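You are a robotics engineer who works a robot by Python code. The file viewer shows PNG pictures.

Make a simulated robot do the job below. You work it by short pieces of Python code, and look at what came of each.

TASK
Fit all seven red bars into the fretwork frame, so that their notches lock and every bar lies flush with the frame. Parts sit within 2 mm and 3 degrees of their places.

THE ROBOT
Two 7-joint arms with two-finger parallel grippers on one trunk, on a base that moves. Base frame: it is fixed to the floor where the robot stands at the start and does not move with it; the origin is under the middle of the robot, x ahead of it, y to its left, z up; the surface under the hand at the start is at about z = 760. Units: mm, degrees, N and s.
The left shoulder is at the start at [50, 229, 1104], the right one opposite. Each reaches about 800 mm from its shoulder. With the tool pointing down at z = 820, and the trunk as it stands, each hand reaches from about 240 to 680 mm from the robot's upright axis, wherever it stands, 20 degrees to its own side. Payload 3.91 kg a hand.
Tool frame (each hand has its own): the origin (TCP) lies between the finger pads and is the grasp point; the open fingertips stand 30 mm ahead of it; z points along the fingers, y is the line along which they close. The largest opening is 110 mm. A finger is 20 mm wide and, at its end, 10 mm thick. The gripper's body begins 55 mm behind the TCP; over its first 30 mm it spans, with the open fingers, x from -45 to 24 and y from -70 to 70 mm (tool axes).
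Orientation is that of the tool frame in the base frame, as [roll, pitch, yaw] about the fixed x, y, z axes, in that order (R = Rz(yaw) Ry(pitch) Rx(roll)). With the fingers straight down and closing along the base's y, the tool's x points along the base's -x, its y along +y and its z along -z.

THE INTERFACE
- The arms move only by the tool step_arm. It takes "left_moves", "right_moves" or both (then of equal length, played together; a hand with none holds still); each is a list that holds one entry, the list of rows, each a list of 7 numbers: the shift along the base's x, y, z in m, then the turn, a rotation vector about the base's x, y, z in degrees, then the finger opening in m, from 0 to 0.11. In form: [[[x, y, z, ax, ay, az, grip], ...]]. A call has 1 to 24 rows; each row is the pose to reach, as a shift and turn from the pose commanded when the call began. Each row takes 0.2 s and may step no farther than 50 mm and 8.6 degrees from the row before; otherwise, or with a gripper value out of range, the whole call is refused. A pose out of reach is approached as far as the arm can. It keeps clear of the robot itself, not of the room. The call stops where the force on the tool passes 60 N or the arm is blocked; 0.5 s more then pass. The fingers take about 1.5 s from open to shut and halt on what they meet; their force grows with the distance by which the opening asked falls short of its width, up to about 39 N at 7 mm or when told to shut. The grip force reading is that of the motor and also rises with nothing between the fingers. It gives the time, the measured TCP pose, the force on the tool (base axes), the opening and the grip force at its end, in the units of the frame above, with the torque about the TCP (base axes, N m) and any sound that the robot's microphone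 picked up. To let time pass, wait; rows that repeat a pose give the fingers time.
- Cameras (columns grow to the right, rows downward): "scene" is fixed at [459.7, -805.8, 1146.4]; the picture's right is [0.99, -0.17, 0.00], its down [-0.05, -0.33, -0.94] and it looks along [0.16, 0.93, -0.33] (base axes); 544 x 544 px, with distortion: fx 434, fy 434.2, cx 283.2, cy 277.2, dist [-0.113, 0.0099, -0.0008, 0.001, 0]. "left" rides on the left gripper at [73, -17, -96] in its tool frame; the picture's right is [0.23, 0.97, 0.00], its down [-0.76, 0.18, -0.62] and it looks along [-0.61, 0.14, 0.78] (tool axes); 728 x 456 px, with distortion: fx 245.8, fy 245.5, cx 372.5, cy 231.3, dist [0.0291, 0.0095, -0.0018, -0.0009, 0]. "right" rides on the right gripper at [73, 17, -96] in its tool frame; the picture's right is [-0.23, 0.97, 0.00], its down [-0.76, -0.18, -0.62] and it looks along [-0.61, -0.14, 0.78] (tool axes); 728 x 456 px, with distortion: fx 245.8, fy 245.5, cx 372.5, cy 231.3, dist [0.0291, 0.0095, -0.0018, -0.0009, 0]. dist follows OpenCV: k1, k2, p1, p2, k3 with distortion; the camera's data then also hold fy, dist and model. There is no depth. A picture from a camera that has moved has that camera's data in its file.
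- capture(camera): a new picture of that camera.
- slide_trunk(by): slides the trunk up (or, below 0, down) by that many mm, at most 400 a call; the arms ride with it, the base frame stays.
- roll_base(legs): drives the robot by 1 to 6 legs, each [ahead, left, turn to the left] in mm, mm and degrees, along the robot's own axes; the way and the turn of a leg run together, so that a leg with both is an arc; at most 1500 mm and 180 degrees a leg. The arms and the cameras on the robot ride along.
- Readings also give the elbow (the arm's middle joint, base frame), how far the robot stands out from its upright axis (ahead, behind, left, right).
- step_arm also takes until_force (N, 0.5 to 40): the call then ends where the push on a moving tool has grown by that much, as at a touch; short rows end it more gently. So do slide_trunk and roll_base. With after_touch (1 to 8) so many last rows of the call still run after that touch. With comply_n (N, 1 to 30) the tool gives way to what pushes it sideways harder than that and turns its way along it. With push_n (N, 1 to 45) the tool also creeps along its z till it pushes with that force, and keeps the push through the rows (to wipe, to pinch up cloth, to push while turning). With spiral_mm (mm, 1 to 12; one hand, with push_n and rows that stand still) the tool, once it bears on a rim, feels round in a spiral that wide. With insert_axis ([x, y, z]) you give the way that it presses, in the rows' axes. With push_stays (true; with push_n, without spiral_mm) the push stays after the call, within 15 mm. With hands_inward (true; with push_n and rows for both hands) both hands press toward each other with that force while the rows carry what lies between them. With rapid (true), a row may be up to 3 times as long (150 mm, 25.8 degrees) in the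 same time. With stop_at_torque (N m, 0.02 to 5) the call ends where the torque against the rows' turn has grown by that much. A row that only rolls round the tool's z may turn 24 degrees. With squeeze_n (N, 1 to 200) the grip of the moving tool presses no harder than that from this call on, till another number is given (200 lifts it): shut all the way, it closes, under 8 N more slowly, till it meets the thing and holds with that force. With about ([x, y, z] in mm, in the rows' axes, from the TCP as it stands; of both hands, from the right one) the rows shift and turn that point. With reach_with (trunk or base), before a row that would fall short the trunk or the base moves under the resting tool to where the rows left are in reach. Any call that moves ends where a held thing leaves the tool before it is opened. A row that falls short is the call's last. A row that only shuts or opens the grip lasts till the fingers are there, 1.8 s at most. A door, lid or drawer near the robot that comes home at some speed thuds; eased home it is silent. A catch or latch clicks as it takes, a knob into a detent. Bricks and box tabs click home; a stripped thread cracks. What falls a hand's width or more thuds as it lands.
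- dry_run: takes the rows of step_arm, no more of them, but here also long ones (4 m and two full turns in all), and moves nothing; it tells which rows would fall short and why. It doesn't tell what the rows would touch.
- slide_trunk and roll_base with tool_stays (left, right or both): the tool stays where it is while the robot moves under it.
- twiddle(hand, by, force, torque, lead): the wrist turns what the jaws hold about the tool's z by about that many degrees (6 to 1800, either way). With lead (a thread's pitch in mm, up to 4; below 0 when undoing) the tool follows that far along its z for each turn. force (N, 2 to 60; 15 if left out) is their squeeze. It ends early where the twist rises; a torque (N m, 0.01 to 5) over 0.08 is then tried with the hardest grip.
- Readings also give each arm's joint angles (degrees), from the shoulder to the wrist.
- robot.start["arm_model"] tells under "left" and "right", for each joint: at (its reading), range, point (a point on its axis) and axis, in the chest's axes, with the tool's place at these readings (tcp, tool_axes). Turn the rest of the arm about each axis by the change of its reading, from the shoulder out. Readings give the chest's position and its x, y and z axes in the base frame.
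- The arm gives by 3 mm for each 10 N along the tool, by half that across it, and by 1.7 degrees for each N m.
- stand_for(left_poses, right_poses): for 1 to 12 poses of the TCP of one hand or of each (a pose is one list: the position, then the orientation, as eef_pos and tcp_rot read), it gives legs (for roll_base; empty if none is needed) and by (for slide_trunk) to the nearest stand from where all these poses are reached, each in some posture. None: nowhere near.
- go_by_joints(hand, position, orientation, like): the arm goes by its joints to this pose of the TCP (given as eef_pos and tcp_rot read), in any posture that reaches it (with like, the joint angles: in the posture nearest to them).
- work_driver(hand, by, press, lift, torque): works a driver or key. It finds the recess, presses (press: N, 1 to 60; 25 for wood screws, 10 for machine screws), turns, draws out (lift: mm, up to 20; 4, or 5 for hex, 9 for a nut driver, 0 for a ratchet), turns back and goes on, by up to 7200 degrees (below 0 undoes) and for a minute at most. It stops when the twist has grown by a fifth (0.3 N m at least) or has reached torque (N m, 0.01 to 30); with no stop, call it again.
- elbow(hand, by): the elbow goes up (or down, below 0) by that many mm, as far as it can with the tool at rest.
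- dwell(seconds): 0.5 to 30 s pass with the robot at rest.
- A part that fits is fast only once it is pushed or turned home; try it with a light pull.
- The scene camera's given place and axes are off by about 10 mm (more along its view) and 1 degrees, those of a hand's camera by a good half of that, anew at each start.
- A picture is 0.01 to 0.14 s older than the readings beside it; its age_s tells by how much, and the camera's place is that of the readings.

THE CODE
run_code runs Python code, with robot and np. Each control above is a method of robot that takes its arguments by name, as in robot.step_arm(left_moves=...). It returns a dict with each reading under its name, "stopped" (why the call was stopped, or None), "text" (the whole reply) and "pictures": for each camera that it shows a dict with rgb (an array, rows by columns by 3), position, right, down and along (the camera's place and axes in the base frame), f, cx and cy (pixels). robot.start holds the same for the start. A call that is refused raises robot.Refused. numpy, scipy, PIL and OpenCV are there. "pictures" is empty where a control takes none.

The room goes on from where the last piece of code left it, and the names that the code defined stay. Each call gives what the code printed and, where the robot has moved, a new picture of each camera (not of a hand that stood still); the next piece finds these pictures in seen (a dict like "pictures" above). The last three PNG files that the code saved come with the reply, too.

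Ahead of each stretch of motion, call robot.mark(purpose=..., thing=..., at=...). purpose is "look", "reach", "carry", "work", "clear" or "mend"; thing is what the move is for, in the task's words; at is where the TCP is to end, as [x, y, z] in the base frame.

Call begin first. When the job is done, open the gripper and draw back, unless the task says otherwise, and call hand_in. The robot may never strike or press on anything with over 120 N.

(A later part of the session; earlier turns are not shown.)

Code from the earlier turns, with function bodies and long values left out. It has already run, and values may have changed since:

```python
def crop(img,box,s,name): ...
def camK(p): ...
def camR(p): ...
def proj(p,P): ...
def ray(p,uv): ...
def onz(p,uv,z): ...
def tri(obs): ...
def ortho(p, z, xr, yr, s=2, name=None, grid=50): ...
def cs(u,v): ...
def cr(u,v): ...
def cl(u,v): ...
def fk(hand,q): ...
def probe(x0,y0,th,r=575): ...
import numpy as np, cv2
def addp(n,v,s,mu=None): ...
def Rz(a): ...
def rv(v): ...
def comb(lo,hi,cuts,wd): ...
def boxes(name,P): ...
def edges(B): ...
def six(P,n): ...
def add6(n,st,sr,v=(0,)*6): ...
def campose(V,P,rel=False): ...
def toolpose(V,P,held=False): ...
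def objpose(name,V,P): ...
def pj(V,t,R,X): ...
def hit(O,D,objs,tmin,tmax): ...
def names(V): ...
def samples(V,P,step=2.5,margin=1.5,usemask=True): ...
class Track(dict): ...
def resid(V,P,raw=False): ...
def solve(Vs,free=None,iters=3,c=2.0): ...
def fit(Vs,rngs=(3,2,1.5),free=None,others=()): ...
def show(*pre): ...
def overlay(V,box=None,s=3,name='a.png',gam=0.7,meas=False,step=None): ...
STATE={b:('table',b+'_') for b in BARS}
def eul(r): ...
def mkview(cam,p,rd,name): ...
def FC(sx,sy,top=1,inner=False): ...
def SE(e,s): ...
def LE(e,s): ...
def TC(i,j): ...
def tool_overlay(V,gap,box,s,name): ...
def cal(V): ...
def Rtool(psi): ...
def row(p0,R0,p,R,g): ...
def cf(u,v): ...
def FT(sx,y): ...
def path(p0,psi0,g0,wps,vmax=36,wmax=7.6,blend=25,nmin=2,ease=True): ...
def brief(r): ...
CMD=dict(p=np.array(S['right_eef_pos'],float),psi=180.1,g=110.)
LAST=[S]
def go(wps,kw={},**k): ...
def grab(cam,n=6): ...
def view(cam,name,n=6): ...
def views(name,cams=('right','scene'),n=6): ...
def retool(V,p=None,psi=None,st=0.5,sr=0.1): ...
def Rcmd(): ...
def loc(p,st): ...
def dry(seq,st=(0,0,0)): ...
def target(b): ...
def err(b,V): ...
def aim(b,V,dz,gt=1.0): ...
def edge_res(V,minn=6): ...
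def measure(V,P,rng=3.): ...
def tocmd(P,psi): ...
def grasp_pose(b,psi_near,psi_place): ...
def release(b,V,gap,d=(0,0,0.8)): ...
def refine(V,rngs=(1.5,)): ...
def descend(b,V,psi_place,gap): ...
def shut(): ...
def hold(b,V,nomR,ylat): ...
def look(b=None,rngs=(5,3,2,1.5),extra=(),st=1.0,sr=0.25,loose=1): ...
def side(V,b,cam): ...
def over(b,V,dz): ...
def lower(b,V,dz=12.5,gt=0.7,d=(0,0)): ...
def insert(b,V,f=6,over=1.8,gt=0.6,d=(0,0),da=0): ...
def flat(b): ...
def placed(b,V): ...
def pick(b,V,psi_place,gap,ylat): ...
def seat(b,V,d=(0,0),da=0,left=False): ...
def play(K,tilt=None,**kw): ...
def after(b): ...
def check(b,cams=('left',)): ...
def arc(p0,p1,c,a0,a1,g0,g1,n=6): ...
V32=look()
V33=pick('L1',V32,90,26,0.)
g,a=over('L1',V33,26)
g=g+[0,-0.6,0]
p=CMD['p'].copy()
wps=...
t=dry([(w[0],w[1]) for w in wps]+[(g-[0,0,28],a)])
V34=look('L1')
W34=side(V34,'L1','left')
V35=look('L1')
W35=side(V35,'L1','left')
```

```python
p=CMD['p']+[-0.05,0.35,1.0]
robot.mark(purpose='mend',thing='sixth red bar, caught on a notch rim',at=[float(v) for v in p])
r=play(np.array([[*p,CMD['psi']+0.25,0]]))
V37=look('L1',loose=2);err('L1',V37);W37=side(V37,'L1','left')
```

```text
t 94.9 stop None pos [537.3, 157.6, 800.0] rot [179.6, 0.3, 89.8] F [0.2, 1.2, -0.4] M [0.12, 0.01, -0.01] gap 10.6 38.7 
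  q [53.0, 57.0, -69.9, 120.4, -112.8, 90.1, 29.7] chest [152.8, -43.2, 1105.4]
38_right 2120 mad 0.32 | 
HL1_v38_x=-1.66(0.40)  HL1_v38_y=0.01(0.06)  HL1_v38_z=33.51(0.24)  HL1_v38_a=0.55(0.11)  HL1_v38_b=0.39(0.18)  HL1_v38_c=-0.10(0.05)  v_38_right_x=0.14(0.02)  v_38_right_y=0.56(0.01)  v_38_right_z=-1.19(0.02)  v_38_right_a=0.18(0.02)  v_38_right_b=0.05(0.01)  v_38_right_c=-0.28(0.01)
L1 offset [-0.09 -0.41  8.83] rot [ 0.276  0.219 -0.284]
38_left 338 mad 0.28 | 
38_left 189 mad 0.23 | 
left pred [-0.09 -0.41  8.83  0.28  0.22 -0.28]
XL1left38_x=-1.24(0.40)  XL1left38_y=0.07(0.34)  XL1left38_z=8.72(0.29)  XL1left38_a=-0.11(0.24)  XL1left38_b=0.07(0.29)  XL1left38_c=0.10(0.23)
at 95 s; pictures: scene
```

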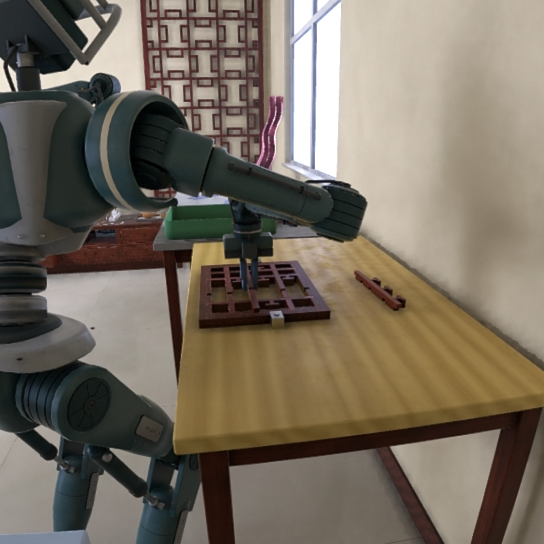

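```python
r=robot.dwell(seconds=0.5);LAST[0]=r;brief(r)
V38=look('L1',loose=2);err('L1',V38);W38=side(V38,'L1','left');W38s=side(V38,'L1','scene')
W=dict(W38);W['state']=dict(STATE)
overlay(W,(60,50,200,170),9,'a.png',step=1);overlay(V38,(270,20,420,140),8,'b.png',step=1.5)
W=dict(W38s);W['state']=dict(STATE);overlay(W,(225,260,285,325),14,'c.png',step=1)
```

```text
t 95.4 stop None pos [537.2, 157.1, 801.4] rot [179.4, 0.5, 89.7] F [0.4, 0.8, -1.0] M [0.04, 0.0, 0.01] gap 10.6 39.0 
  q [53.2, 56.8, -69.9, 120.3, -112.6, 90.4, 29.7] chest [152.8, -43.3, 1105.4]
39_right 2113 mad 0.32 | 
HL1_v39_x=-1.66(0.40)  HL1_v39_y=0.02(0.06)  HL1_v39_z=33.52(0.25)  HL1_v39_a=0.52(0.11)  HL1_v39_b=0.39(0.18)  HL1_v39_c=-0.09(0.05)  v_39_right_x=0.09(0.02)  v_39_right_y=0.73(0.01)  v_39_right_z=-0.01(0.02)  v_39_right_a=-0.10(0.02)  v_39_right_b=0.05(0.01)  v_39_right_c=-0.28(0.01)
L1 offset [-0.14 -0.4  10.01] rot [-0.004  0.2   -0.302]
39_left 337 mad 0.28 | 
39_left 187 mad 0.21 | 
left pred [-0.14 -0.4  10.01 -0.    0.2  -0.3 ]
XL1left39_x=-1.27(0.39)  XL1left39_y=-0.03(0.34)  XL1left39_z=9.92(0.29)  XL1left39_a=-0.40(0.23)  XL1left39_b=0.10(0.29)  XL1left39_c=0.12(0.23)
39_scene 18 mad 0.32 | 
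scene pred [-0.14 -0.4  10.01 -0.    0.2  -0.3 ]
XL1scene39_x=-0.16(0.48)  XL1scene39_y=-0.52(0.91)  XL1scene39_z=9.99(0.29)  XL1scene39_a=-0.00(0.19)  XL1scene39_b=0.22(0.30)  XL1scene39_c=-0.21(0.21)
at 95 s; pictures: scene, a.png, b.png, c.png
```

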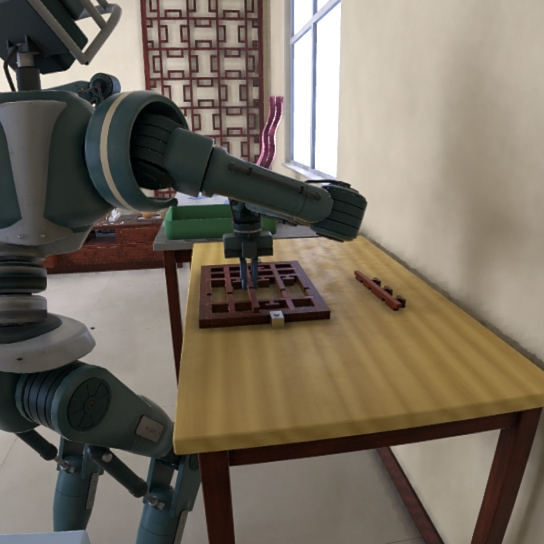

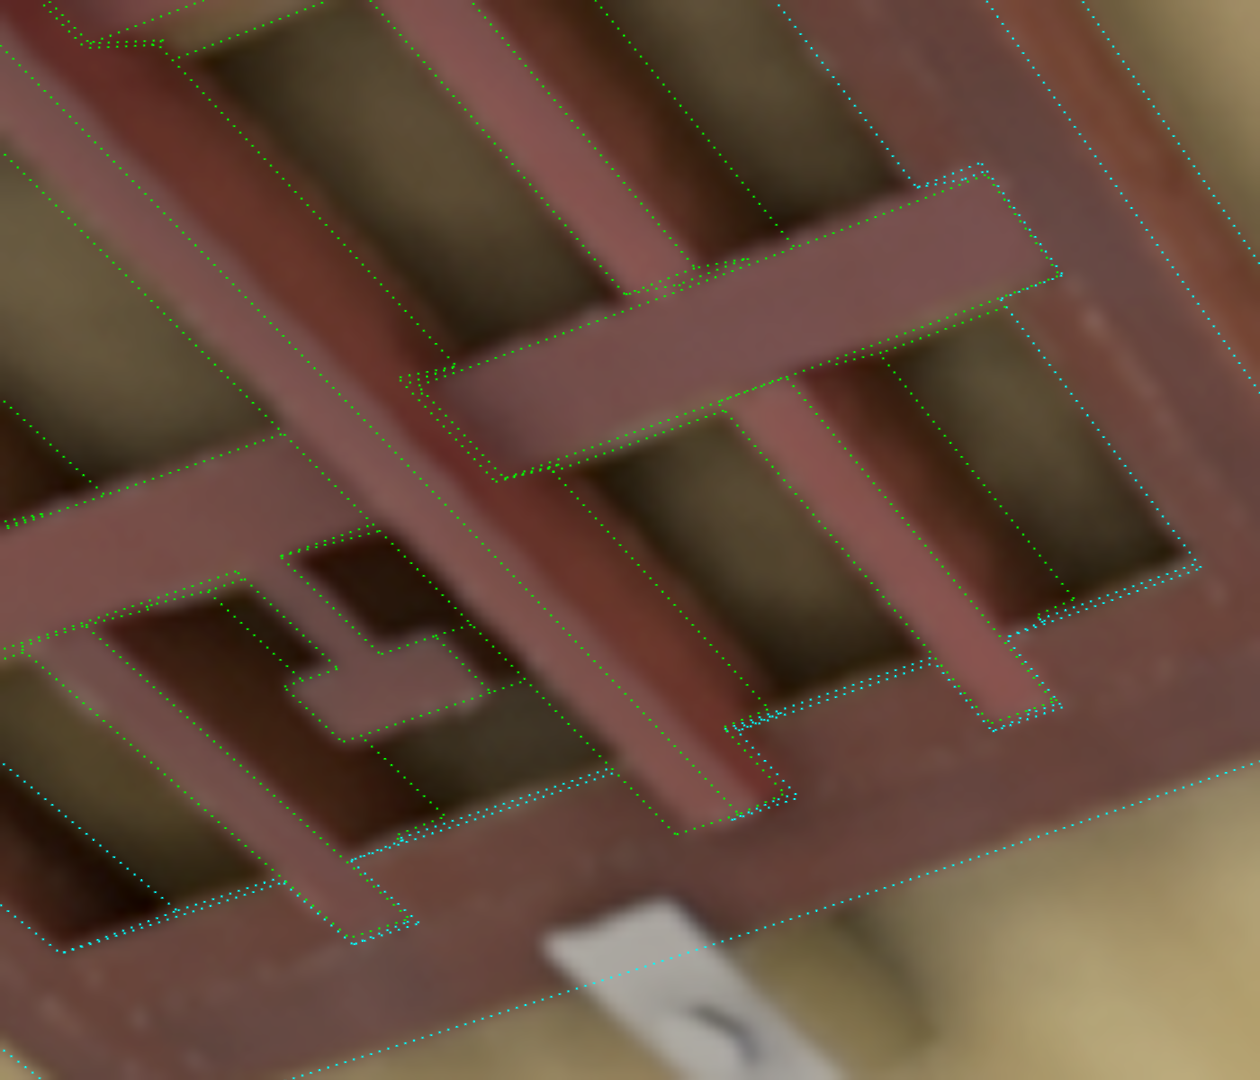

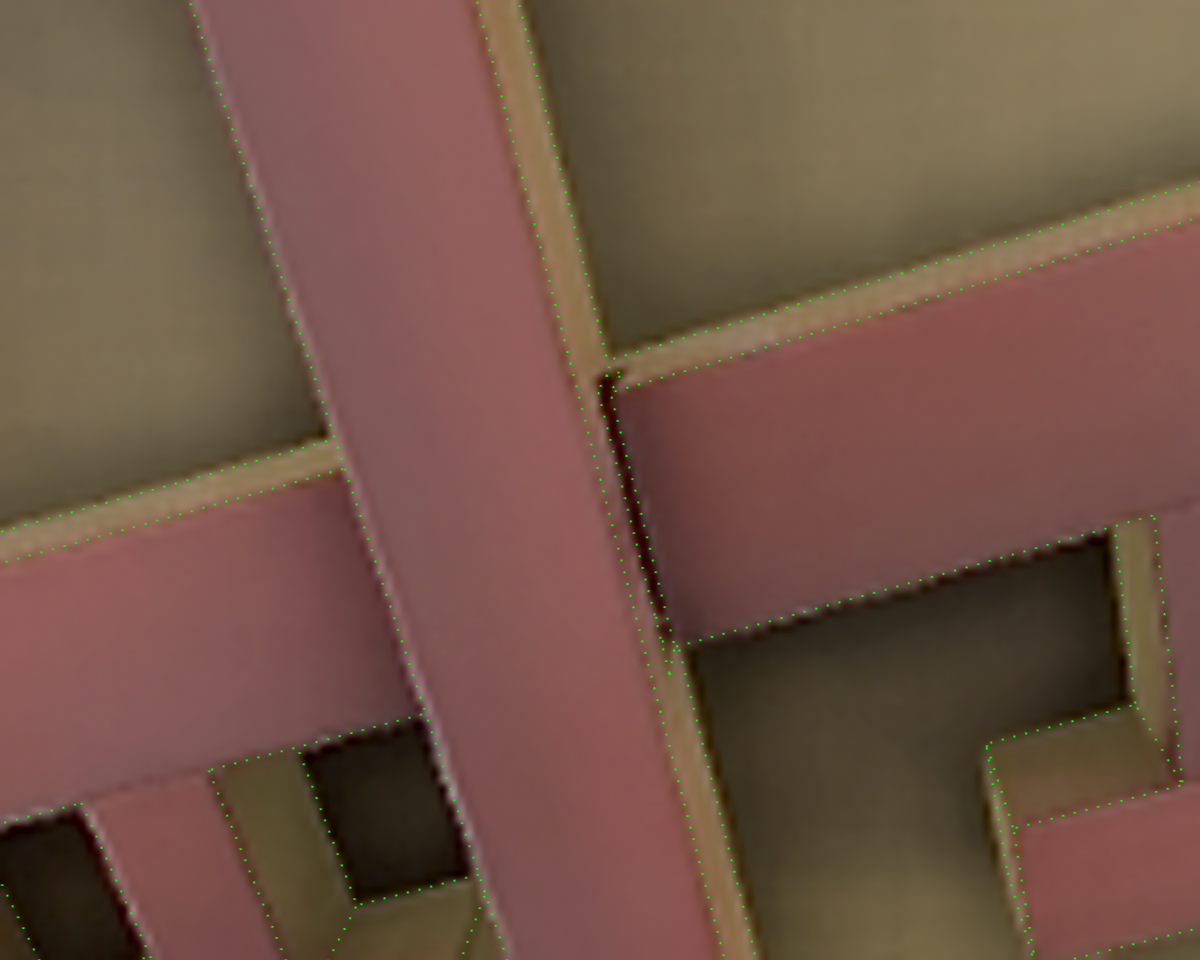

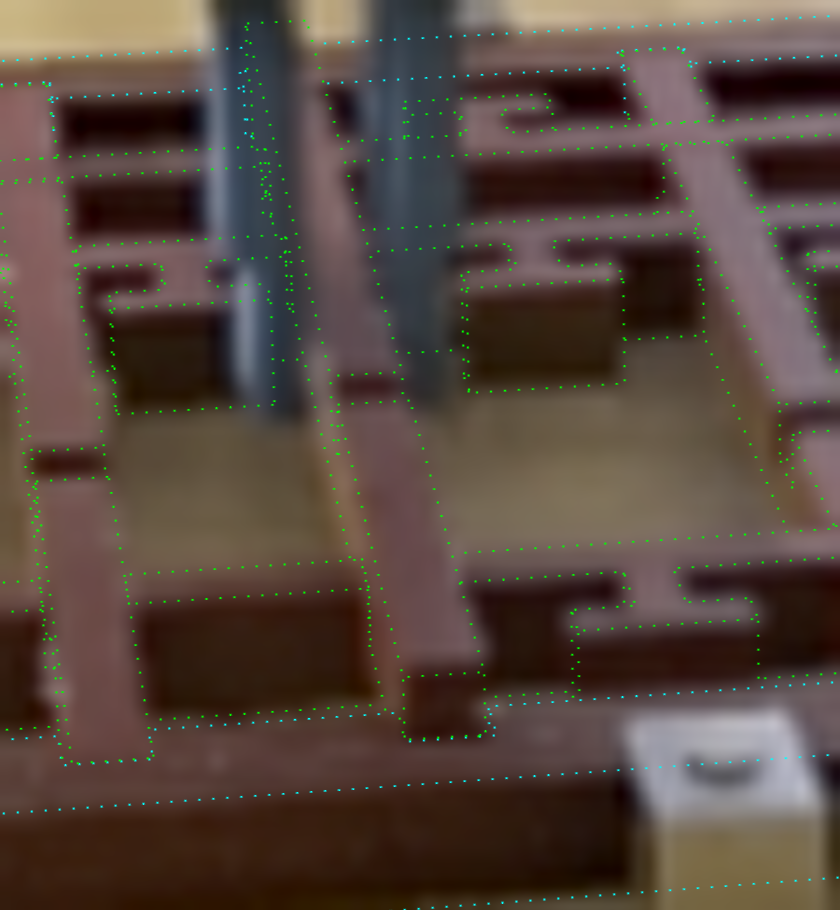

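```python
p=CMD['p'].copy();a=CMD['psi'];zr=LAST[0]['right_eef_pos'][2]
robot.mark(purpose='work',thing='sixth red bar, pressed into its notches in the fretwork frame',at=[float(v) for v in p+[0,0.3,-10]])
seq=[(0.2,-0.2,0.12),(0.35,-0.8,0.2),(0.45,-1.6,0.26),(0.5,-2.4,0.3),(0.5,-3.4,0.3),(0.4,-5.5,0.2),(0.3,-8.5,0.1),(0.25,-11.5,0.05)]
r=play(np.array([[p[0]+0.05,p[1]+dy,p[2]+dz,a+da,0] for dy,dz,da in seq]),until_force=8)
if r['stopped']: CMD['p'][2]=p[2]+r['right_eef_pos'][2]-zr
V39=after('L1')
```

```text
t 97.5 stop None pos [538.4, 156.7, 791.7] rot [179.5, -0.2, 90.1] F [1.3, 1.0, 4.2] M [0.29, -0.01, -0.12] gap 10.6 39.1 
  q [52.0, 56.9, -70.4, 119.9, -114.2, 88.6, 29.1] chest [152.7, -43.4, 1105.5]
40_right 2146 mad 0.33 | 
HL1_v40_x=-1.66(0.40)  HL1_v40_y=0.01(0.08)  HL1_v40_z=33.57(0.25)  HL1_v40_a=0.57(0.16)  HL1_v40_b=0.39(0.18)  HL1_v40_c=0.12(0.06)  v_40_right_x=0.27(0.01)  v_40_right_y=0.69(0.01)  v_40_right_z=2.08(0.02)  v_40_right_a=0.66(0.02)  v_40_right_b=-0.02(0.01)  v_40_right_c=-0.00(0.01)
L1 offset [0.14 0.24 0.52] rot [ 0.745  0.172 -0.185]
at 98 s; pictures: scene, right, a.png, b.png, c.png
```

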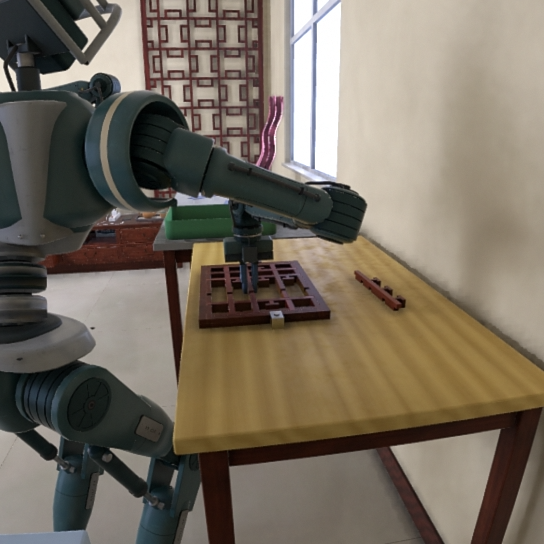

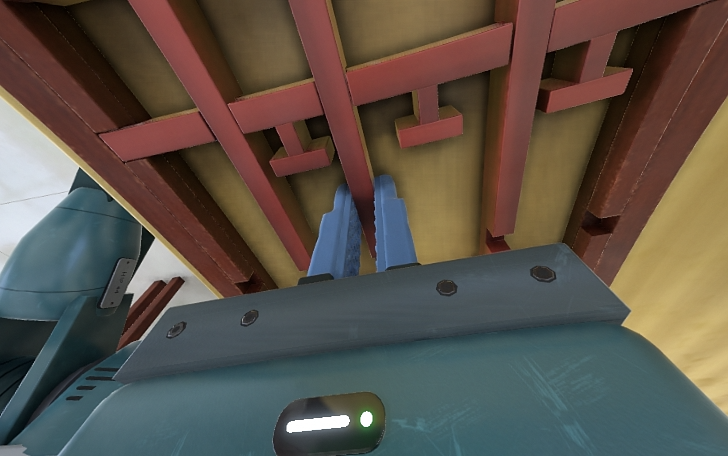

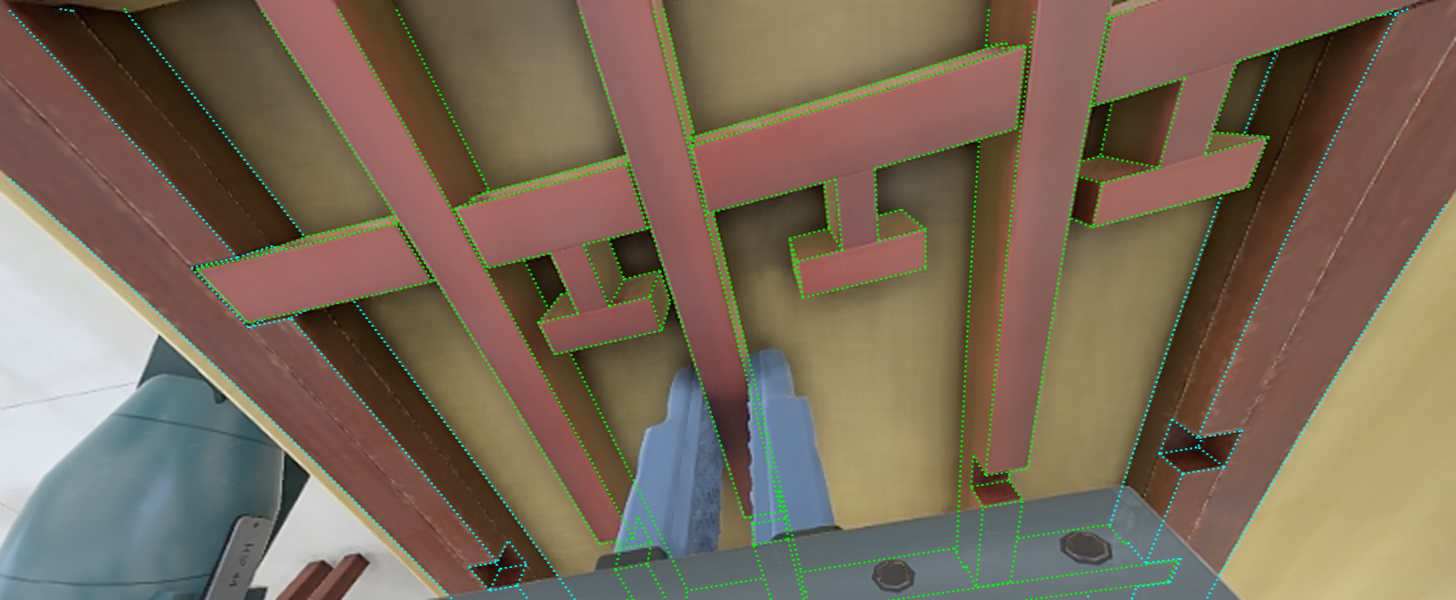

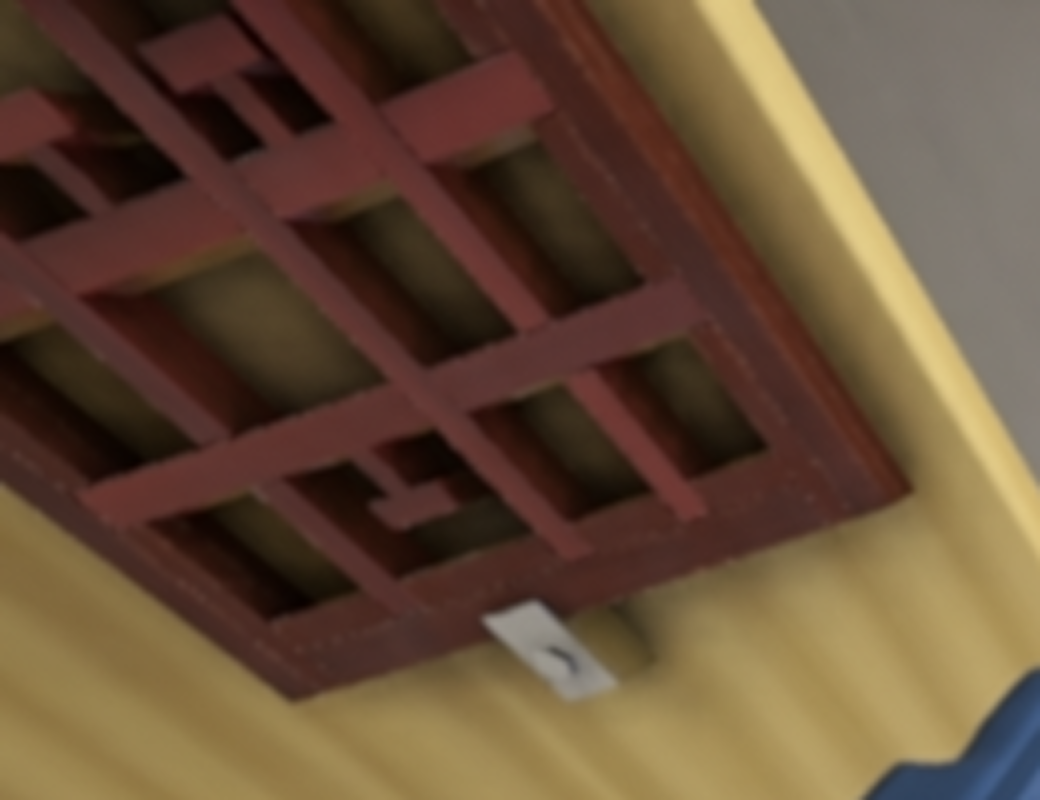

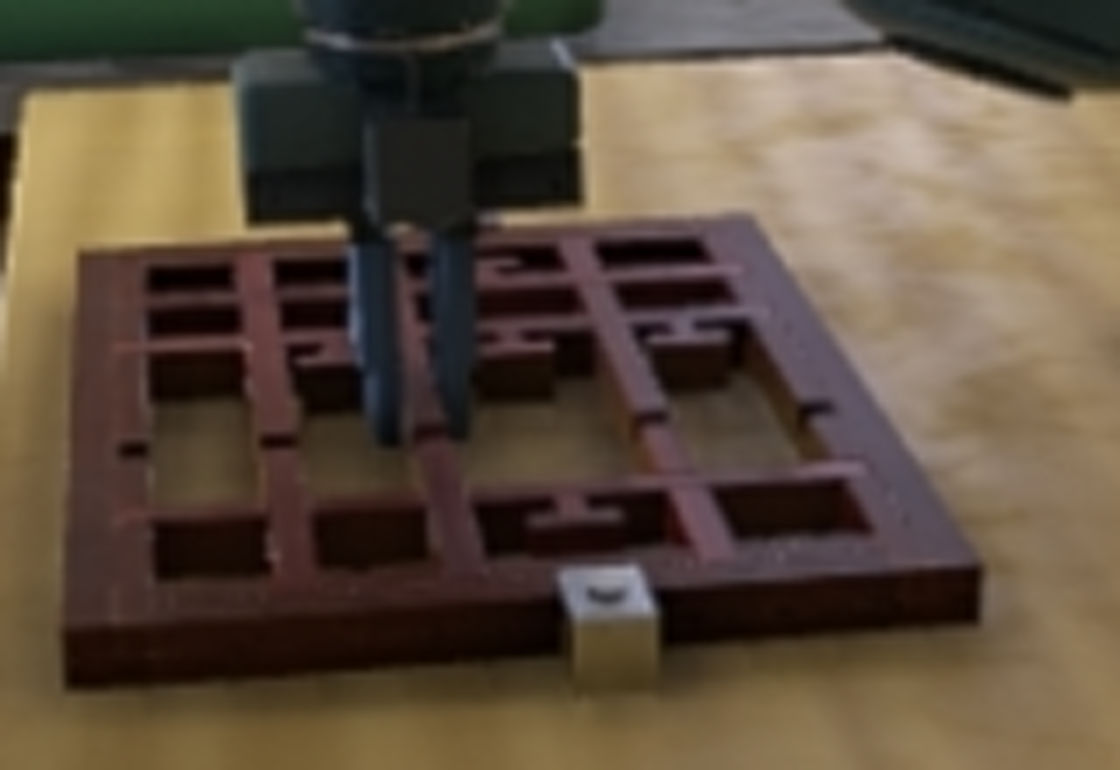

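```python
release('L1',V39,22,(0,0,0))
g,a=tocmd(*grasp_pose('S2',90,180));print(g,a)
robot.mark(purpose='reach',thing='seventh red bar (short, three stubs, all notches down)',at=[float(v) for v in g])
p=CMD['p'].copy()
r=go([(p+[0,0,36],CMD['psi'],22),(p+[16,-4,58],CMD['psi'],26),(g+[-22,6,54],a,52),(g+[0,0,34],a,52)],dict(tilt=(0,0)))
V40=look();refine(V40);show('S2_','PL1')
overlay(V40,(0,0,728,456),2,'a.png');crop(grab('left')['rgb'],(0,0,260,200),4,'b.png');crop(grab('scene')['rgb'],(190,230,350,340),7,'c.png')
```

```text
L1 offset [0.14 0.24 0.52] rot [ 0.745  0.172 -0.185]
t 98.5 stop None pos [538.2, 156.3, 791.7] rot [179.5, -0.2, 90.1] F [-0.4, 1.0, 0.4] M [0.0, 0.0, 0.02] gap 22.1 0.0 
  q [52.0, 57.0, -70.4, 120.0, -114.2, 88.6, 29.1] chest [152.7, -43.3, 1105.4]
[843.79444869  81.61468702 793.02378443] 94.06993514844119
t 101.6 stop None pos [843.6, 83.6, 826.7] rot [-179.9, -0.1, 94.1] F [0.2, 0.1, 0.4] M [-0.03, 0.02, 0.0] gap 51.7 0.0 
  q [57.2, 69.1, -60.4, 71.6, -100.0, 85.2, -34.7] chest [152.7, -43.3, 1105.4]
41_right 1339 mad 0.28 | 
v_41_right_x=-0.24(0.02)  v_41_right_y=0.71(0.04)  v_41_right_z=1.08(0.06)  v_41_right_a=0.12(0.02)  v_41_right_b=-0.04(0.01)  v_41_right_c=0.02(0.01)
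41_right 1339 mad 0.27 | 
S2_x=830.02(0.40)  S2_y=103.28(0.42)  S2_a=-85.54(0.06)  PL1_x=0.12(0.32)  PL1_y=-0.26(0.25)  PL1_z=0.01(0.09)  PL1_a=-0.00(0.03)  PL1_b=-0.01(0.03)  PL1_c=-0.07(0.14)
at 102 s; pictures: scene, right, a.png, b.png, c.png
```

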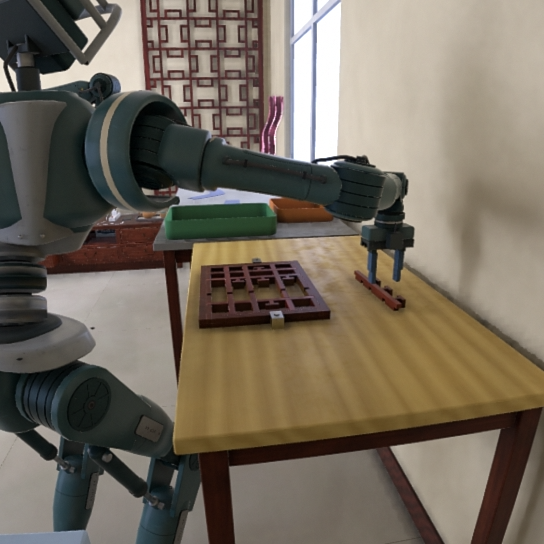

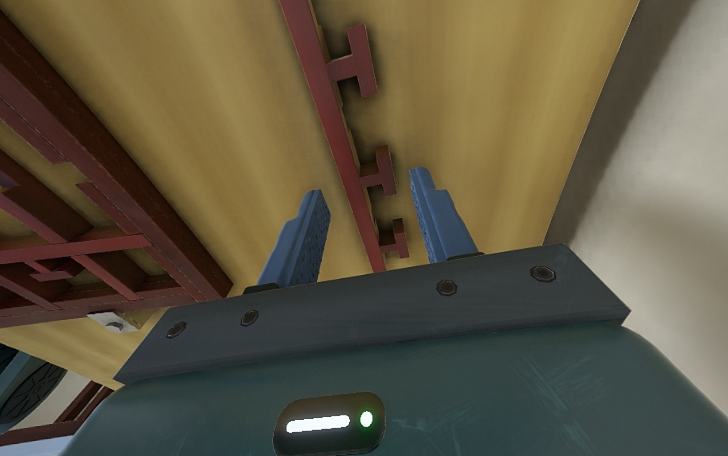

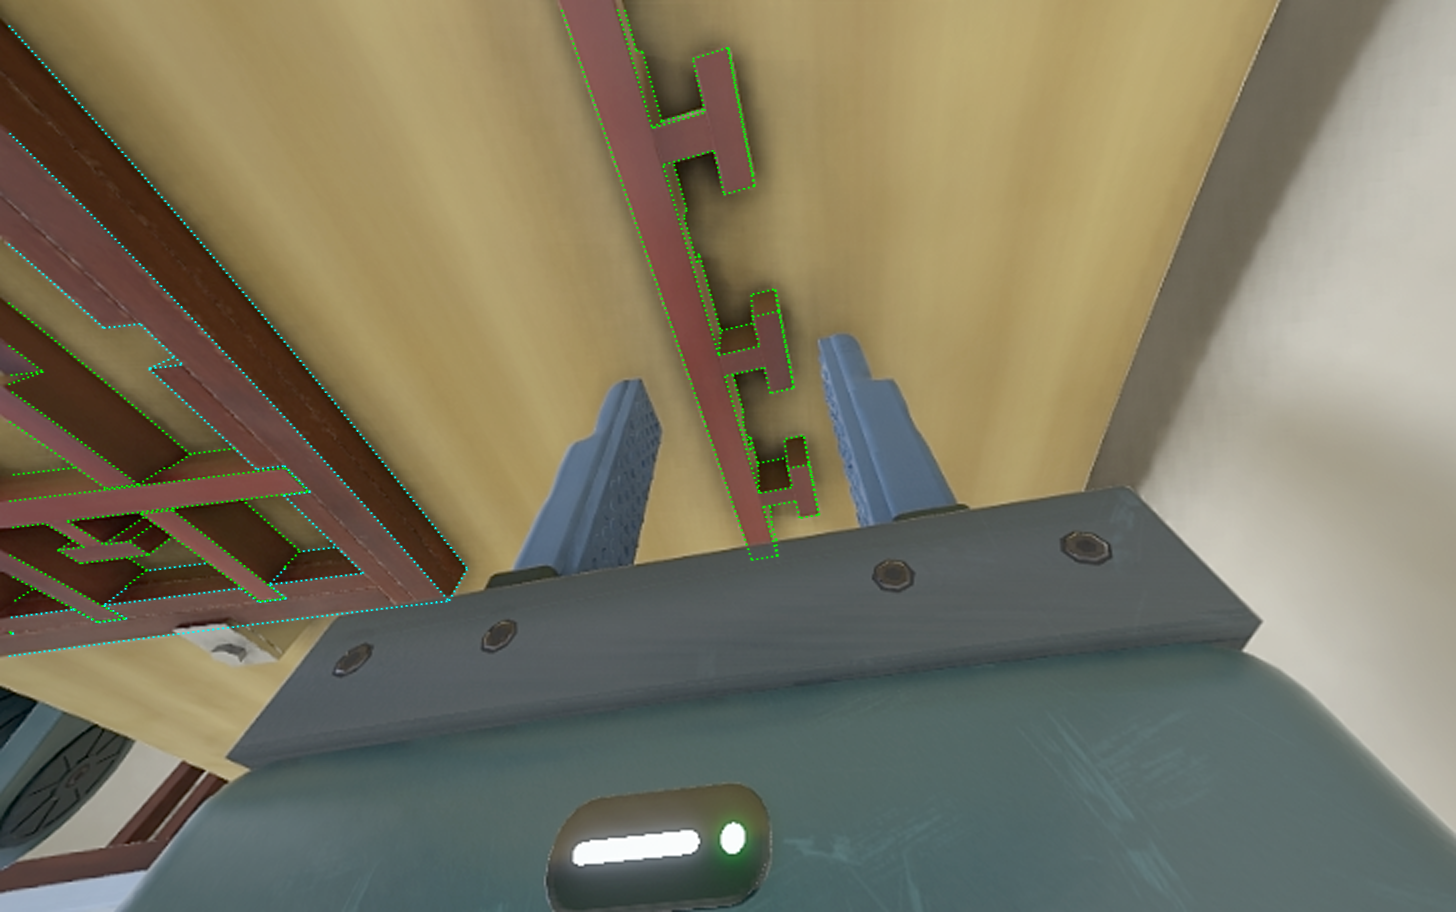

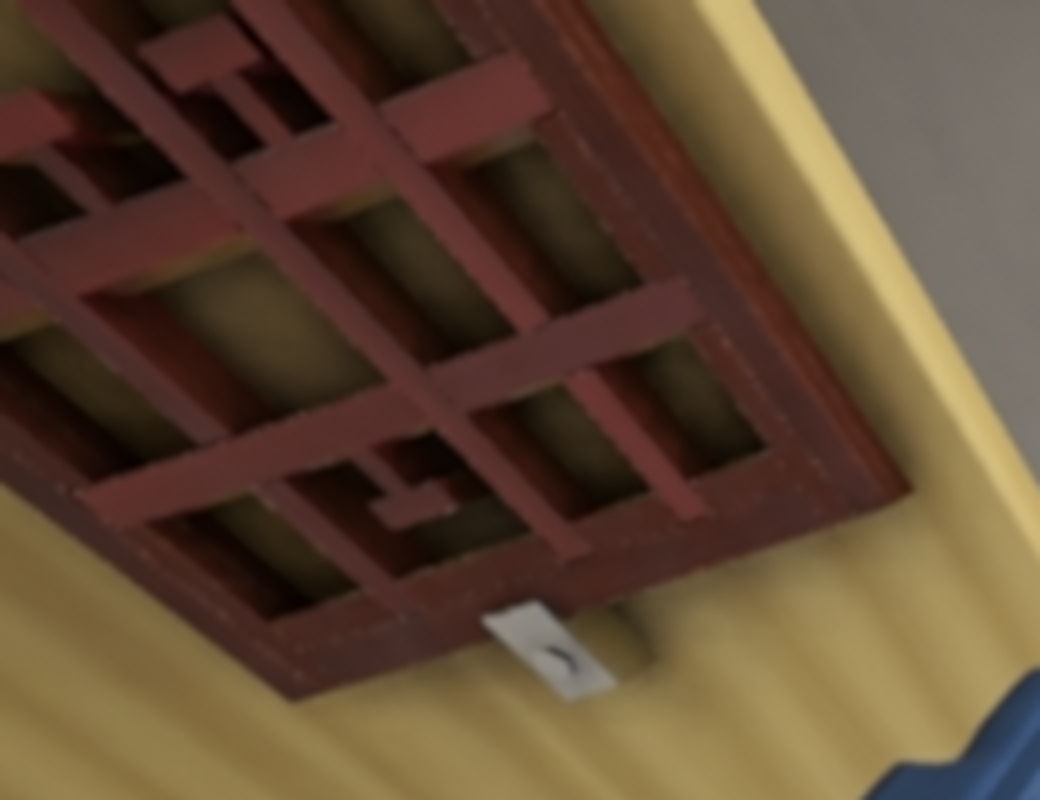

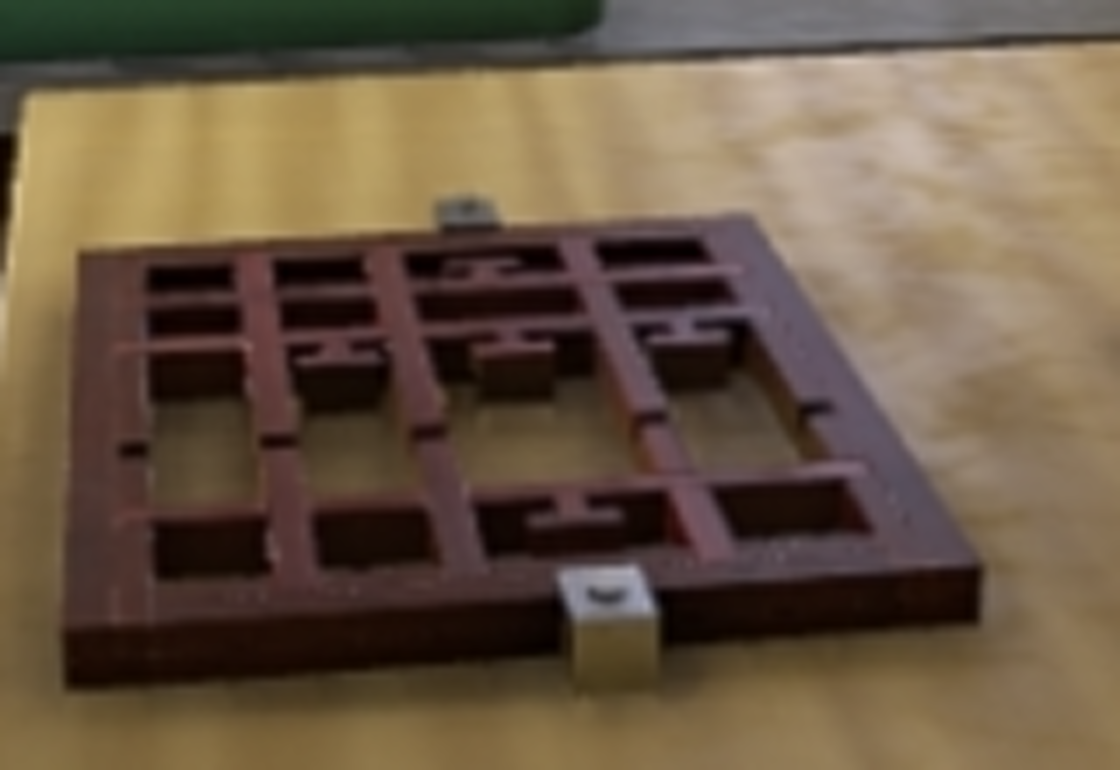

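```python
V41=pick('S2',V40,180,52,-10.9)
g,a=over('S2',V41,26);a%=360;g=g+[0,-1.0,0];print(g,a)
p=CMD['p'].copy()
wps=[(p+[0,0,34],CMD['psi'],0),(p+[-16,3,52],CMD['psi']+5,0),(g+[12,-2,24],a-4,0),(g+[0,0,13],a,0),(g,a,0)]
t=dry([(w[0],w[1]) for w in wps]+[(g-[0,0,28],a)]);print(t);assert t.startswith('every')
robot.mark(purpose='carry',thing='seventh red bar (short, three stubs, all notches down)',at=[float(v) for v in g-[0,0,26]])
r=go(wps)
V42=look('S2');refine(V42);show('PS','PL');show(STATE['S2'][1]);err('S2',V42);W42=side(V42,'S2','scene')
overlay(V42,(0,0,728,456),2,'b.png');overlay(W42,(190,230,350,340),7,'c.png')
```

```text
corr [  0.23  -0.74 -35.15] -0.02
t 102.7 stop None pos [844.7, 81.9, 789.2] rot [-180.0, -0.1, 94.0] F [-0.4, -0.5, 0.3] M [0.0, -0.02, -0.03] gap 51.5 0.0 
  q [53.9, 67.5, -61.4, 69.1, -100.4, 80.4, -35.5] chest [152.7, -43.3, 1105.4]
42_right 1056 mad 0.34 | 
v_42_right_x=0.18(0.02)  v_42_right_y=0.17(0.02)  v_42_right_z=0.01(0.06)  v_42_right_a=0.19(0.03)  v_42_right_b=-0.08(0.02)  v_42_right_c=-0.06(0.01)
42_right 1056 mad 0.33 | 
[ 21.36366088 -11.43173794  33.06065509] [ 0.07191772 -0.15998824 -0.34048466]
t 103.4 stop None pos [844.4, 82.8, 790.7] rot [-180.0, -0.1, 94.1] F [0.5, -0.3, 1.2] M [0.0, -0.03, 0.02] gap 32.8 38.7 
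  q [53.8, 67.6, -61.4, 69.4, -100.4, 80.5, -35.3] chest [152.7, -43.3, 1105.4]
[575.13046565 122.81607572 817.81389001] 179.69306100187694
every row is in reach
t 106.8 stop None pos [573.9, 123.2, 817.1] rot [179.8, -0.2, 179.7] F [0.3, -0.9, -0.3] M [0.01, -0.01, 0.0] gap 32.8 38.3 
  q [53.2, 67.5, -68.3, 122.8, -108.0, 86.4, -67.1] chest [152.2, -42.4, 1104.6]
43_right 3036 mad 0.34 | 
HS2_v43_x=21.41(0.02)  HS2_v43_y=-10.94(0.02)  HS2_v43_z=32.70(0.06)  HS2_v43_a=0.19(0.09)  HS2_v43_b=-0.03(0.05)  HS2_v43_c=0.04(0.02)  v_43_right_x=-1.19(0.01)  v_43_right_y=-1.20(0.02)  v_43_right_z=0.21(0.01)  v_43_right_a=0.22(0.01)  v_43_right_b=0.32(0.01)  v_43_right_c=-0.03(0.00)
43_right 3038 mad 0.28 | 
PS1_x=0.02(0.02)  PS1_y=0.08(0.03)  PS1_z=-0.15(0.02)  PS1_a=-0.02(0.02)  PS1_b=0.03(0.01)  PS1_c=-0.10(0.01)  PL3_x=0.15(0.02)  PL3_y=-0.26(0.02)  PL3_z=0.06(0.01)  PL3_a=0.03(0.01)  PL3_b=-0.07(0.03)  PL3_c=0.04(0.01)  PS3_x=0.02(0.03)  PS3_y=-0.09(0.03)  PS3_z=-0.16(0.02)  PS3_a=0.00(0.03)  PS3_b=0.02(0.02)  PS3_c=-0.18(0.02)  PL2_x=0.39(0.03)  PL2_y=-0.15(0.04)  PL2_z=0.04(0.04)  PL2_a=0.03(0.02)  PL2_b=-0.00(0.03)  PL2_c=0.10(0.01)  PS4_x=-0.03(0.04)  PS4_y=0.47(0.05)  PS4_z=-0.30(0.06)  PS4_a=-0.06(0.03)  PS4_b=0.03(0.03)  PS4_c=-0.06(0.02)  PL1_x=0.03(0.03)  PL1_y=-0.33(0.06)  PL1_z=0.02(0.06)  PL1_a=0.01(0.02)  PL1_b=-0.01(0.03)  PL1_c=-0.01(0.01)
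HS2_v43_x=21.39(0.09)  HS2_v43_y=-10.97(0.12)  HS2_v43_z=32.86(0.11)  HS2_v43_a=0.18(0.09)  HS2_v43_b=-0.04(0.06)  HS2_v43_c=0.05(0.06)
S2 offset [-1.37 -2.18 26.58] rot [ 0.002  0.261 -0.335]
43_scene 41 mad 0.12 | 
scene pred [-1.38 -2.18 26.58  0.    0.26 -0.33]
XS2scene43_x=-1.44(0.23)  XS2scene43_y=-2.47(0.63)  XS2scene43_z=26.47(0.24)  XS2scene43_a=-0.00(0.30)  XS2scene43_b=0.28(0.13)  XS2scene43_c=-0.33(0.28)
at 107 s; pictures: scene, right, a.png, b.png, c.png
```

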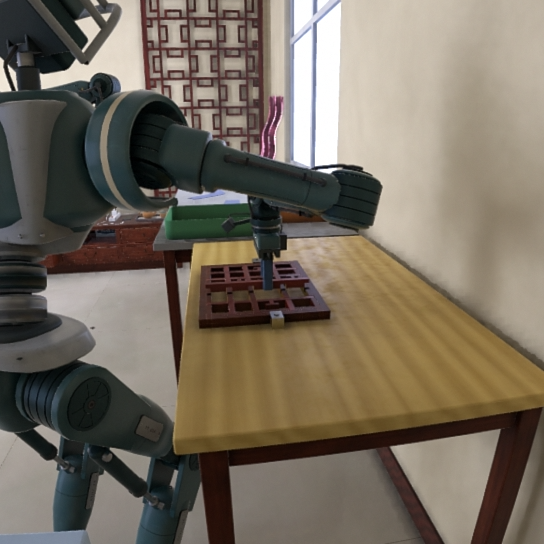

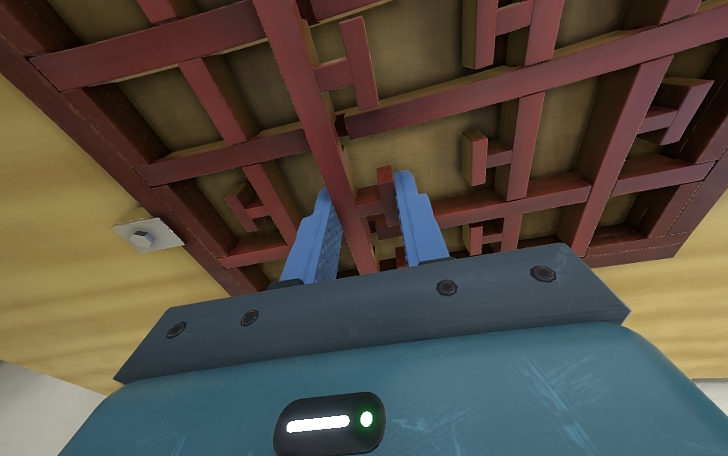

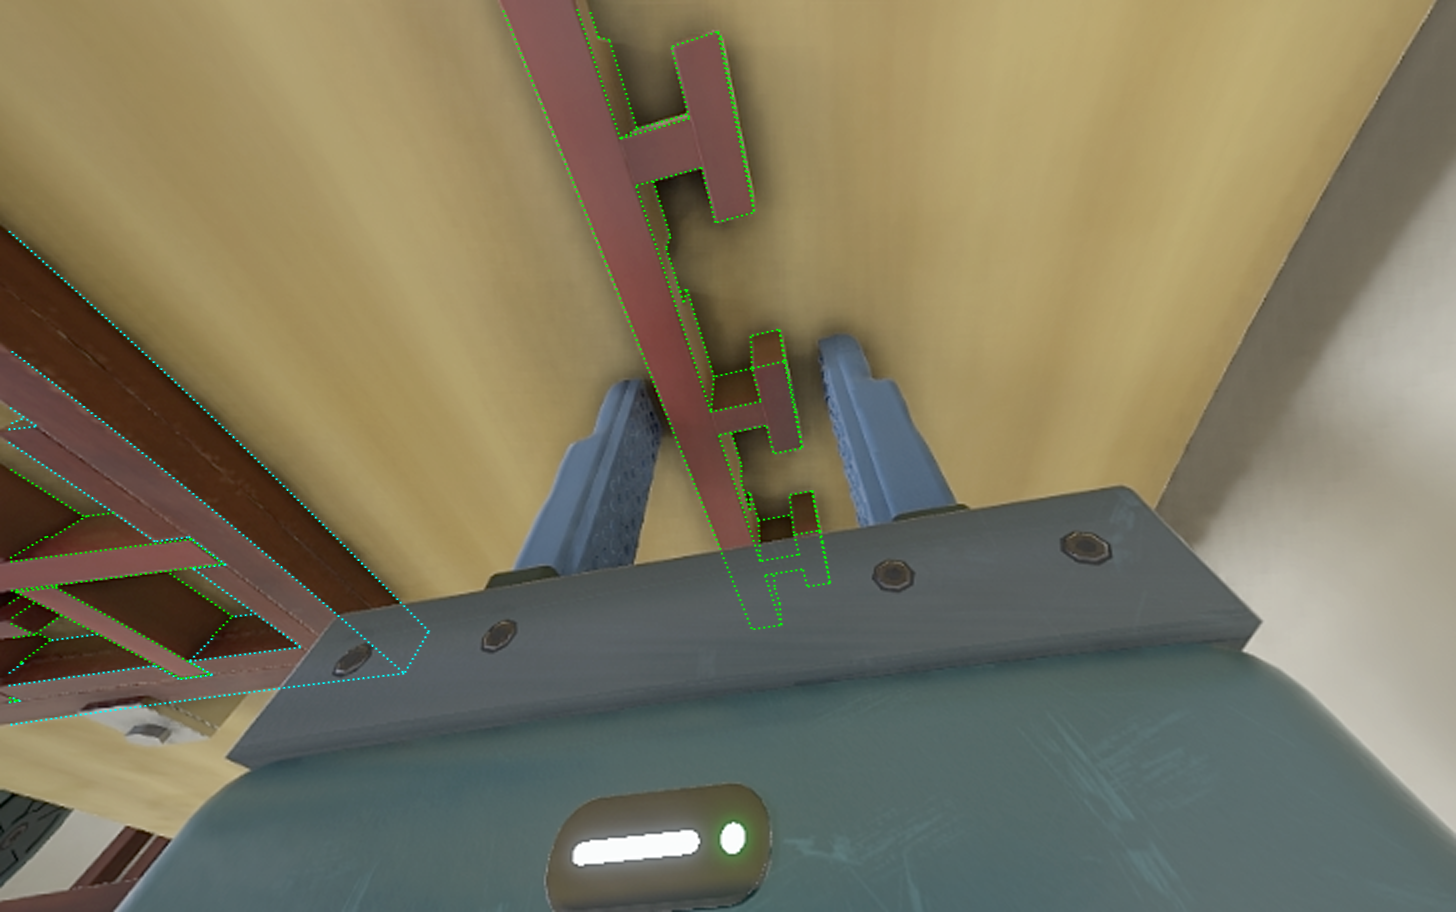

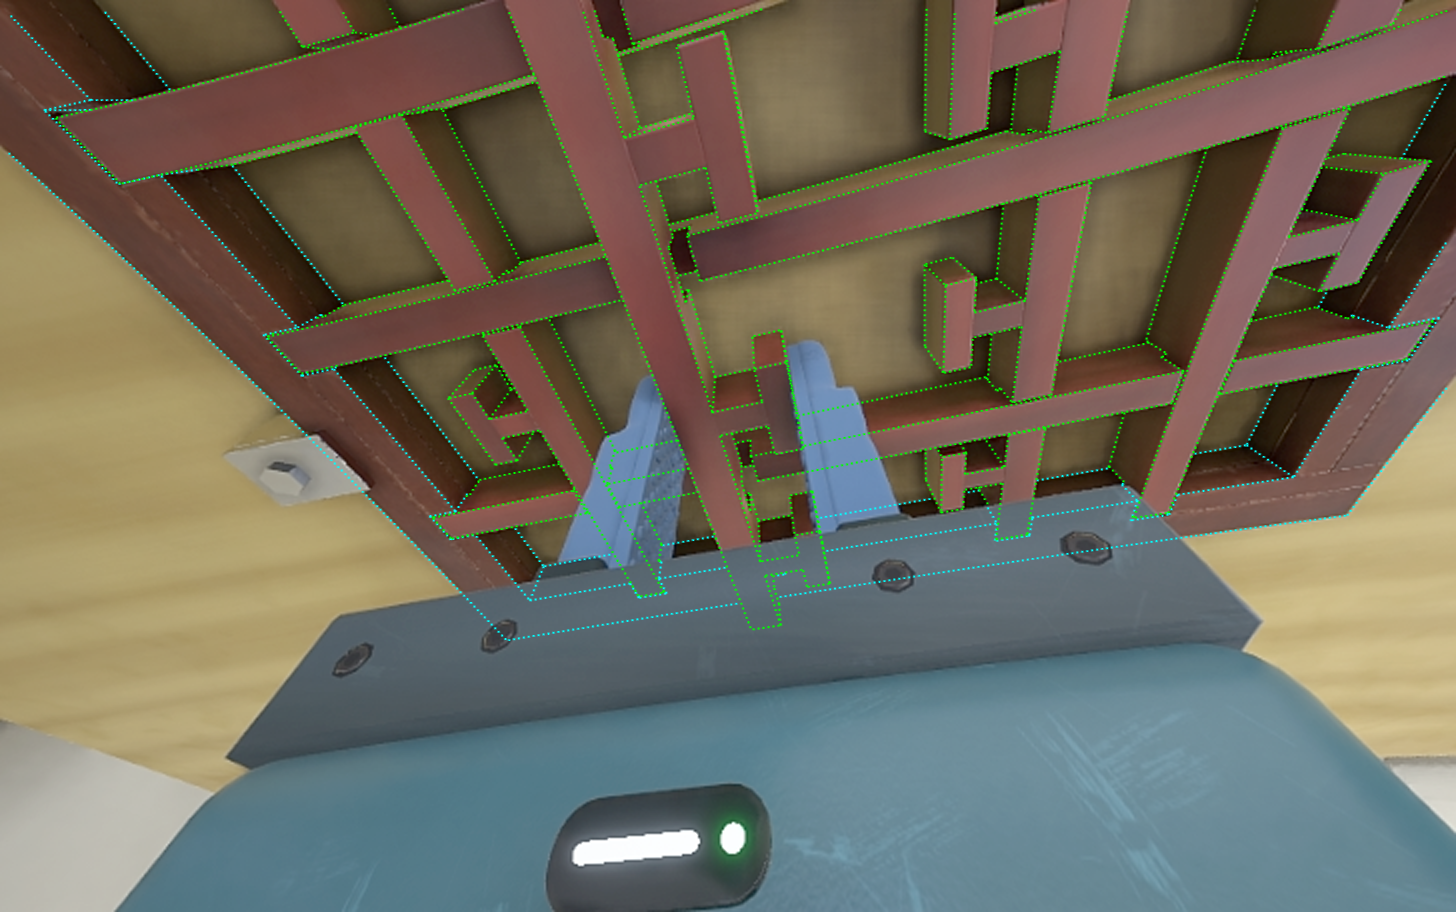

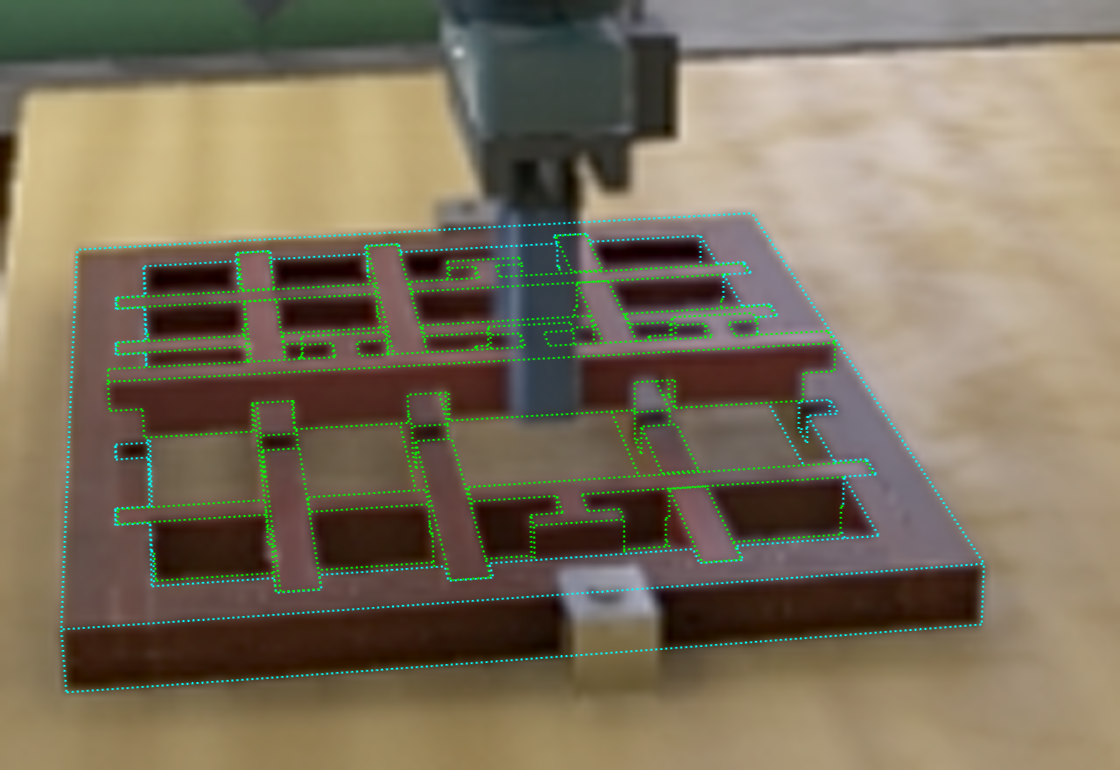

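```python
r=lower('S2',V42,dz=12.5,gt=0.4,d=(-0.1,-0.45))
V43=look('S2');err('S2',V43);W43=side(V43,'S2','scene')
overlay(V43,(200,0,500,300),4,'a.png')
```

```text
t 108.0 stop None pos [575.6, 125.3, 801.7] rot [179.9, 0.2, -179.8] F [-0.3, -0.8, 0.2] M [-0.01, -0.02, 0.0] gap 32.8 38.6 
  q [52.0, 66.5, -69.3, 121.4, -110.3, 85.2, -67.6] chest [152.2, -42.4, 1104.6]
44_right 2992 mad 0.30 | 
HS2_v44_x=21.41(0.02)  HS2_v44_y=-10.97(0.02)  HS2_v44_z=32.83(0.06)  HS2_v44_a=0.22(0.08)  HS2_v44_b=-0.01(0.05)  HS2_v44_c=0.08(0.02)  v_44_right_x=-0.95(0.01)  v_44_right_y=-0.86(0.01)  v_44_right_z=-0.40(0.01)  v_44_right_a=0.03(0.01)  v_44_right_b=-0.13(0.01)  v_44_right_c=0.05(0.00)
S2 offset [ 0.38 -0.37 11.84] rot [-0.199 -0.225  0.063]
44_scene 38 mad 0.16 | 
scene pred [ 0.38 -0.37 11.84 -0.2  -0.22  0.06]
XS2scene44_x=0.41(0.33)  XS2scene44_y=-0.94(0.63)  XS2scene44_z=11.70(0.24)  XS2scene44_a=-0.17(0.30)  XS2scene44_b=-0.40(0.14)  XS2scene44_c=0.14(0.28)
at 108 s; pictures: scene, right, a.png
```

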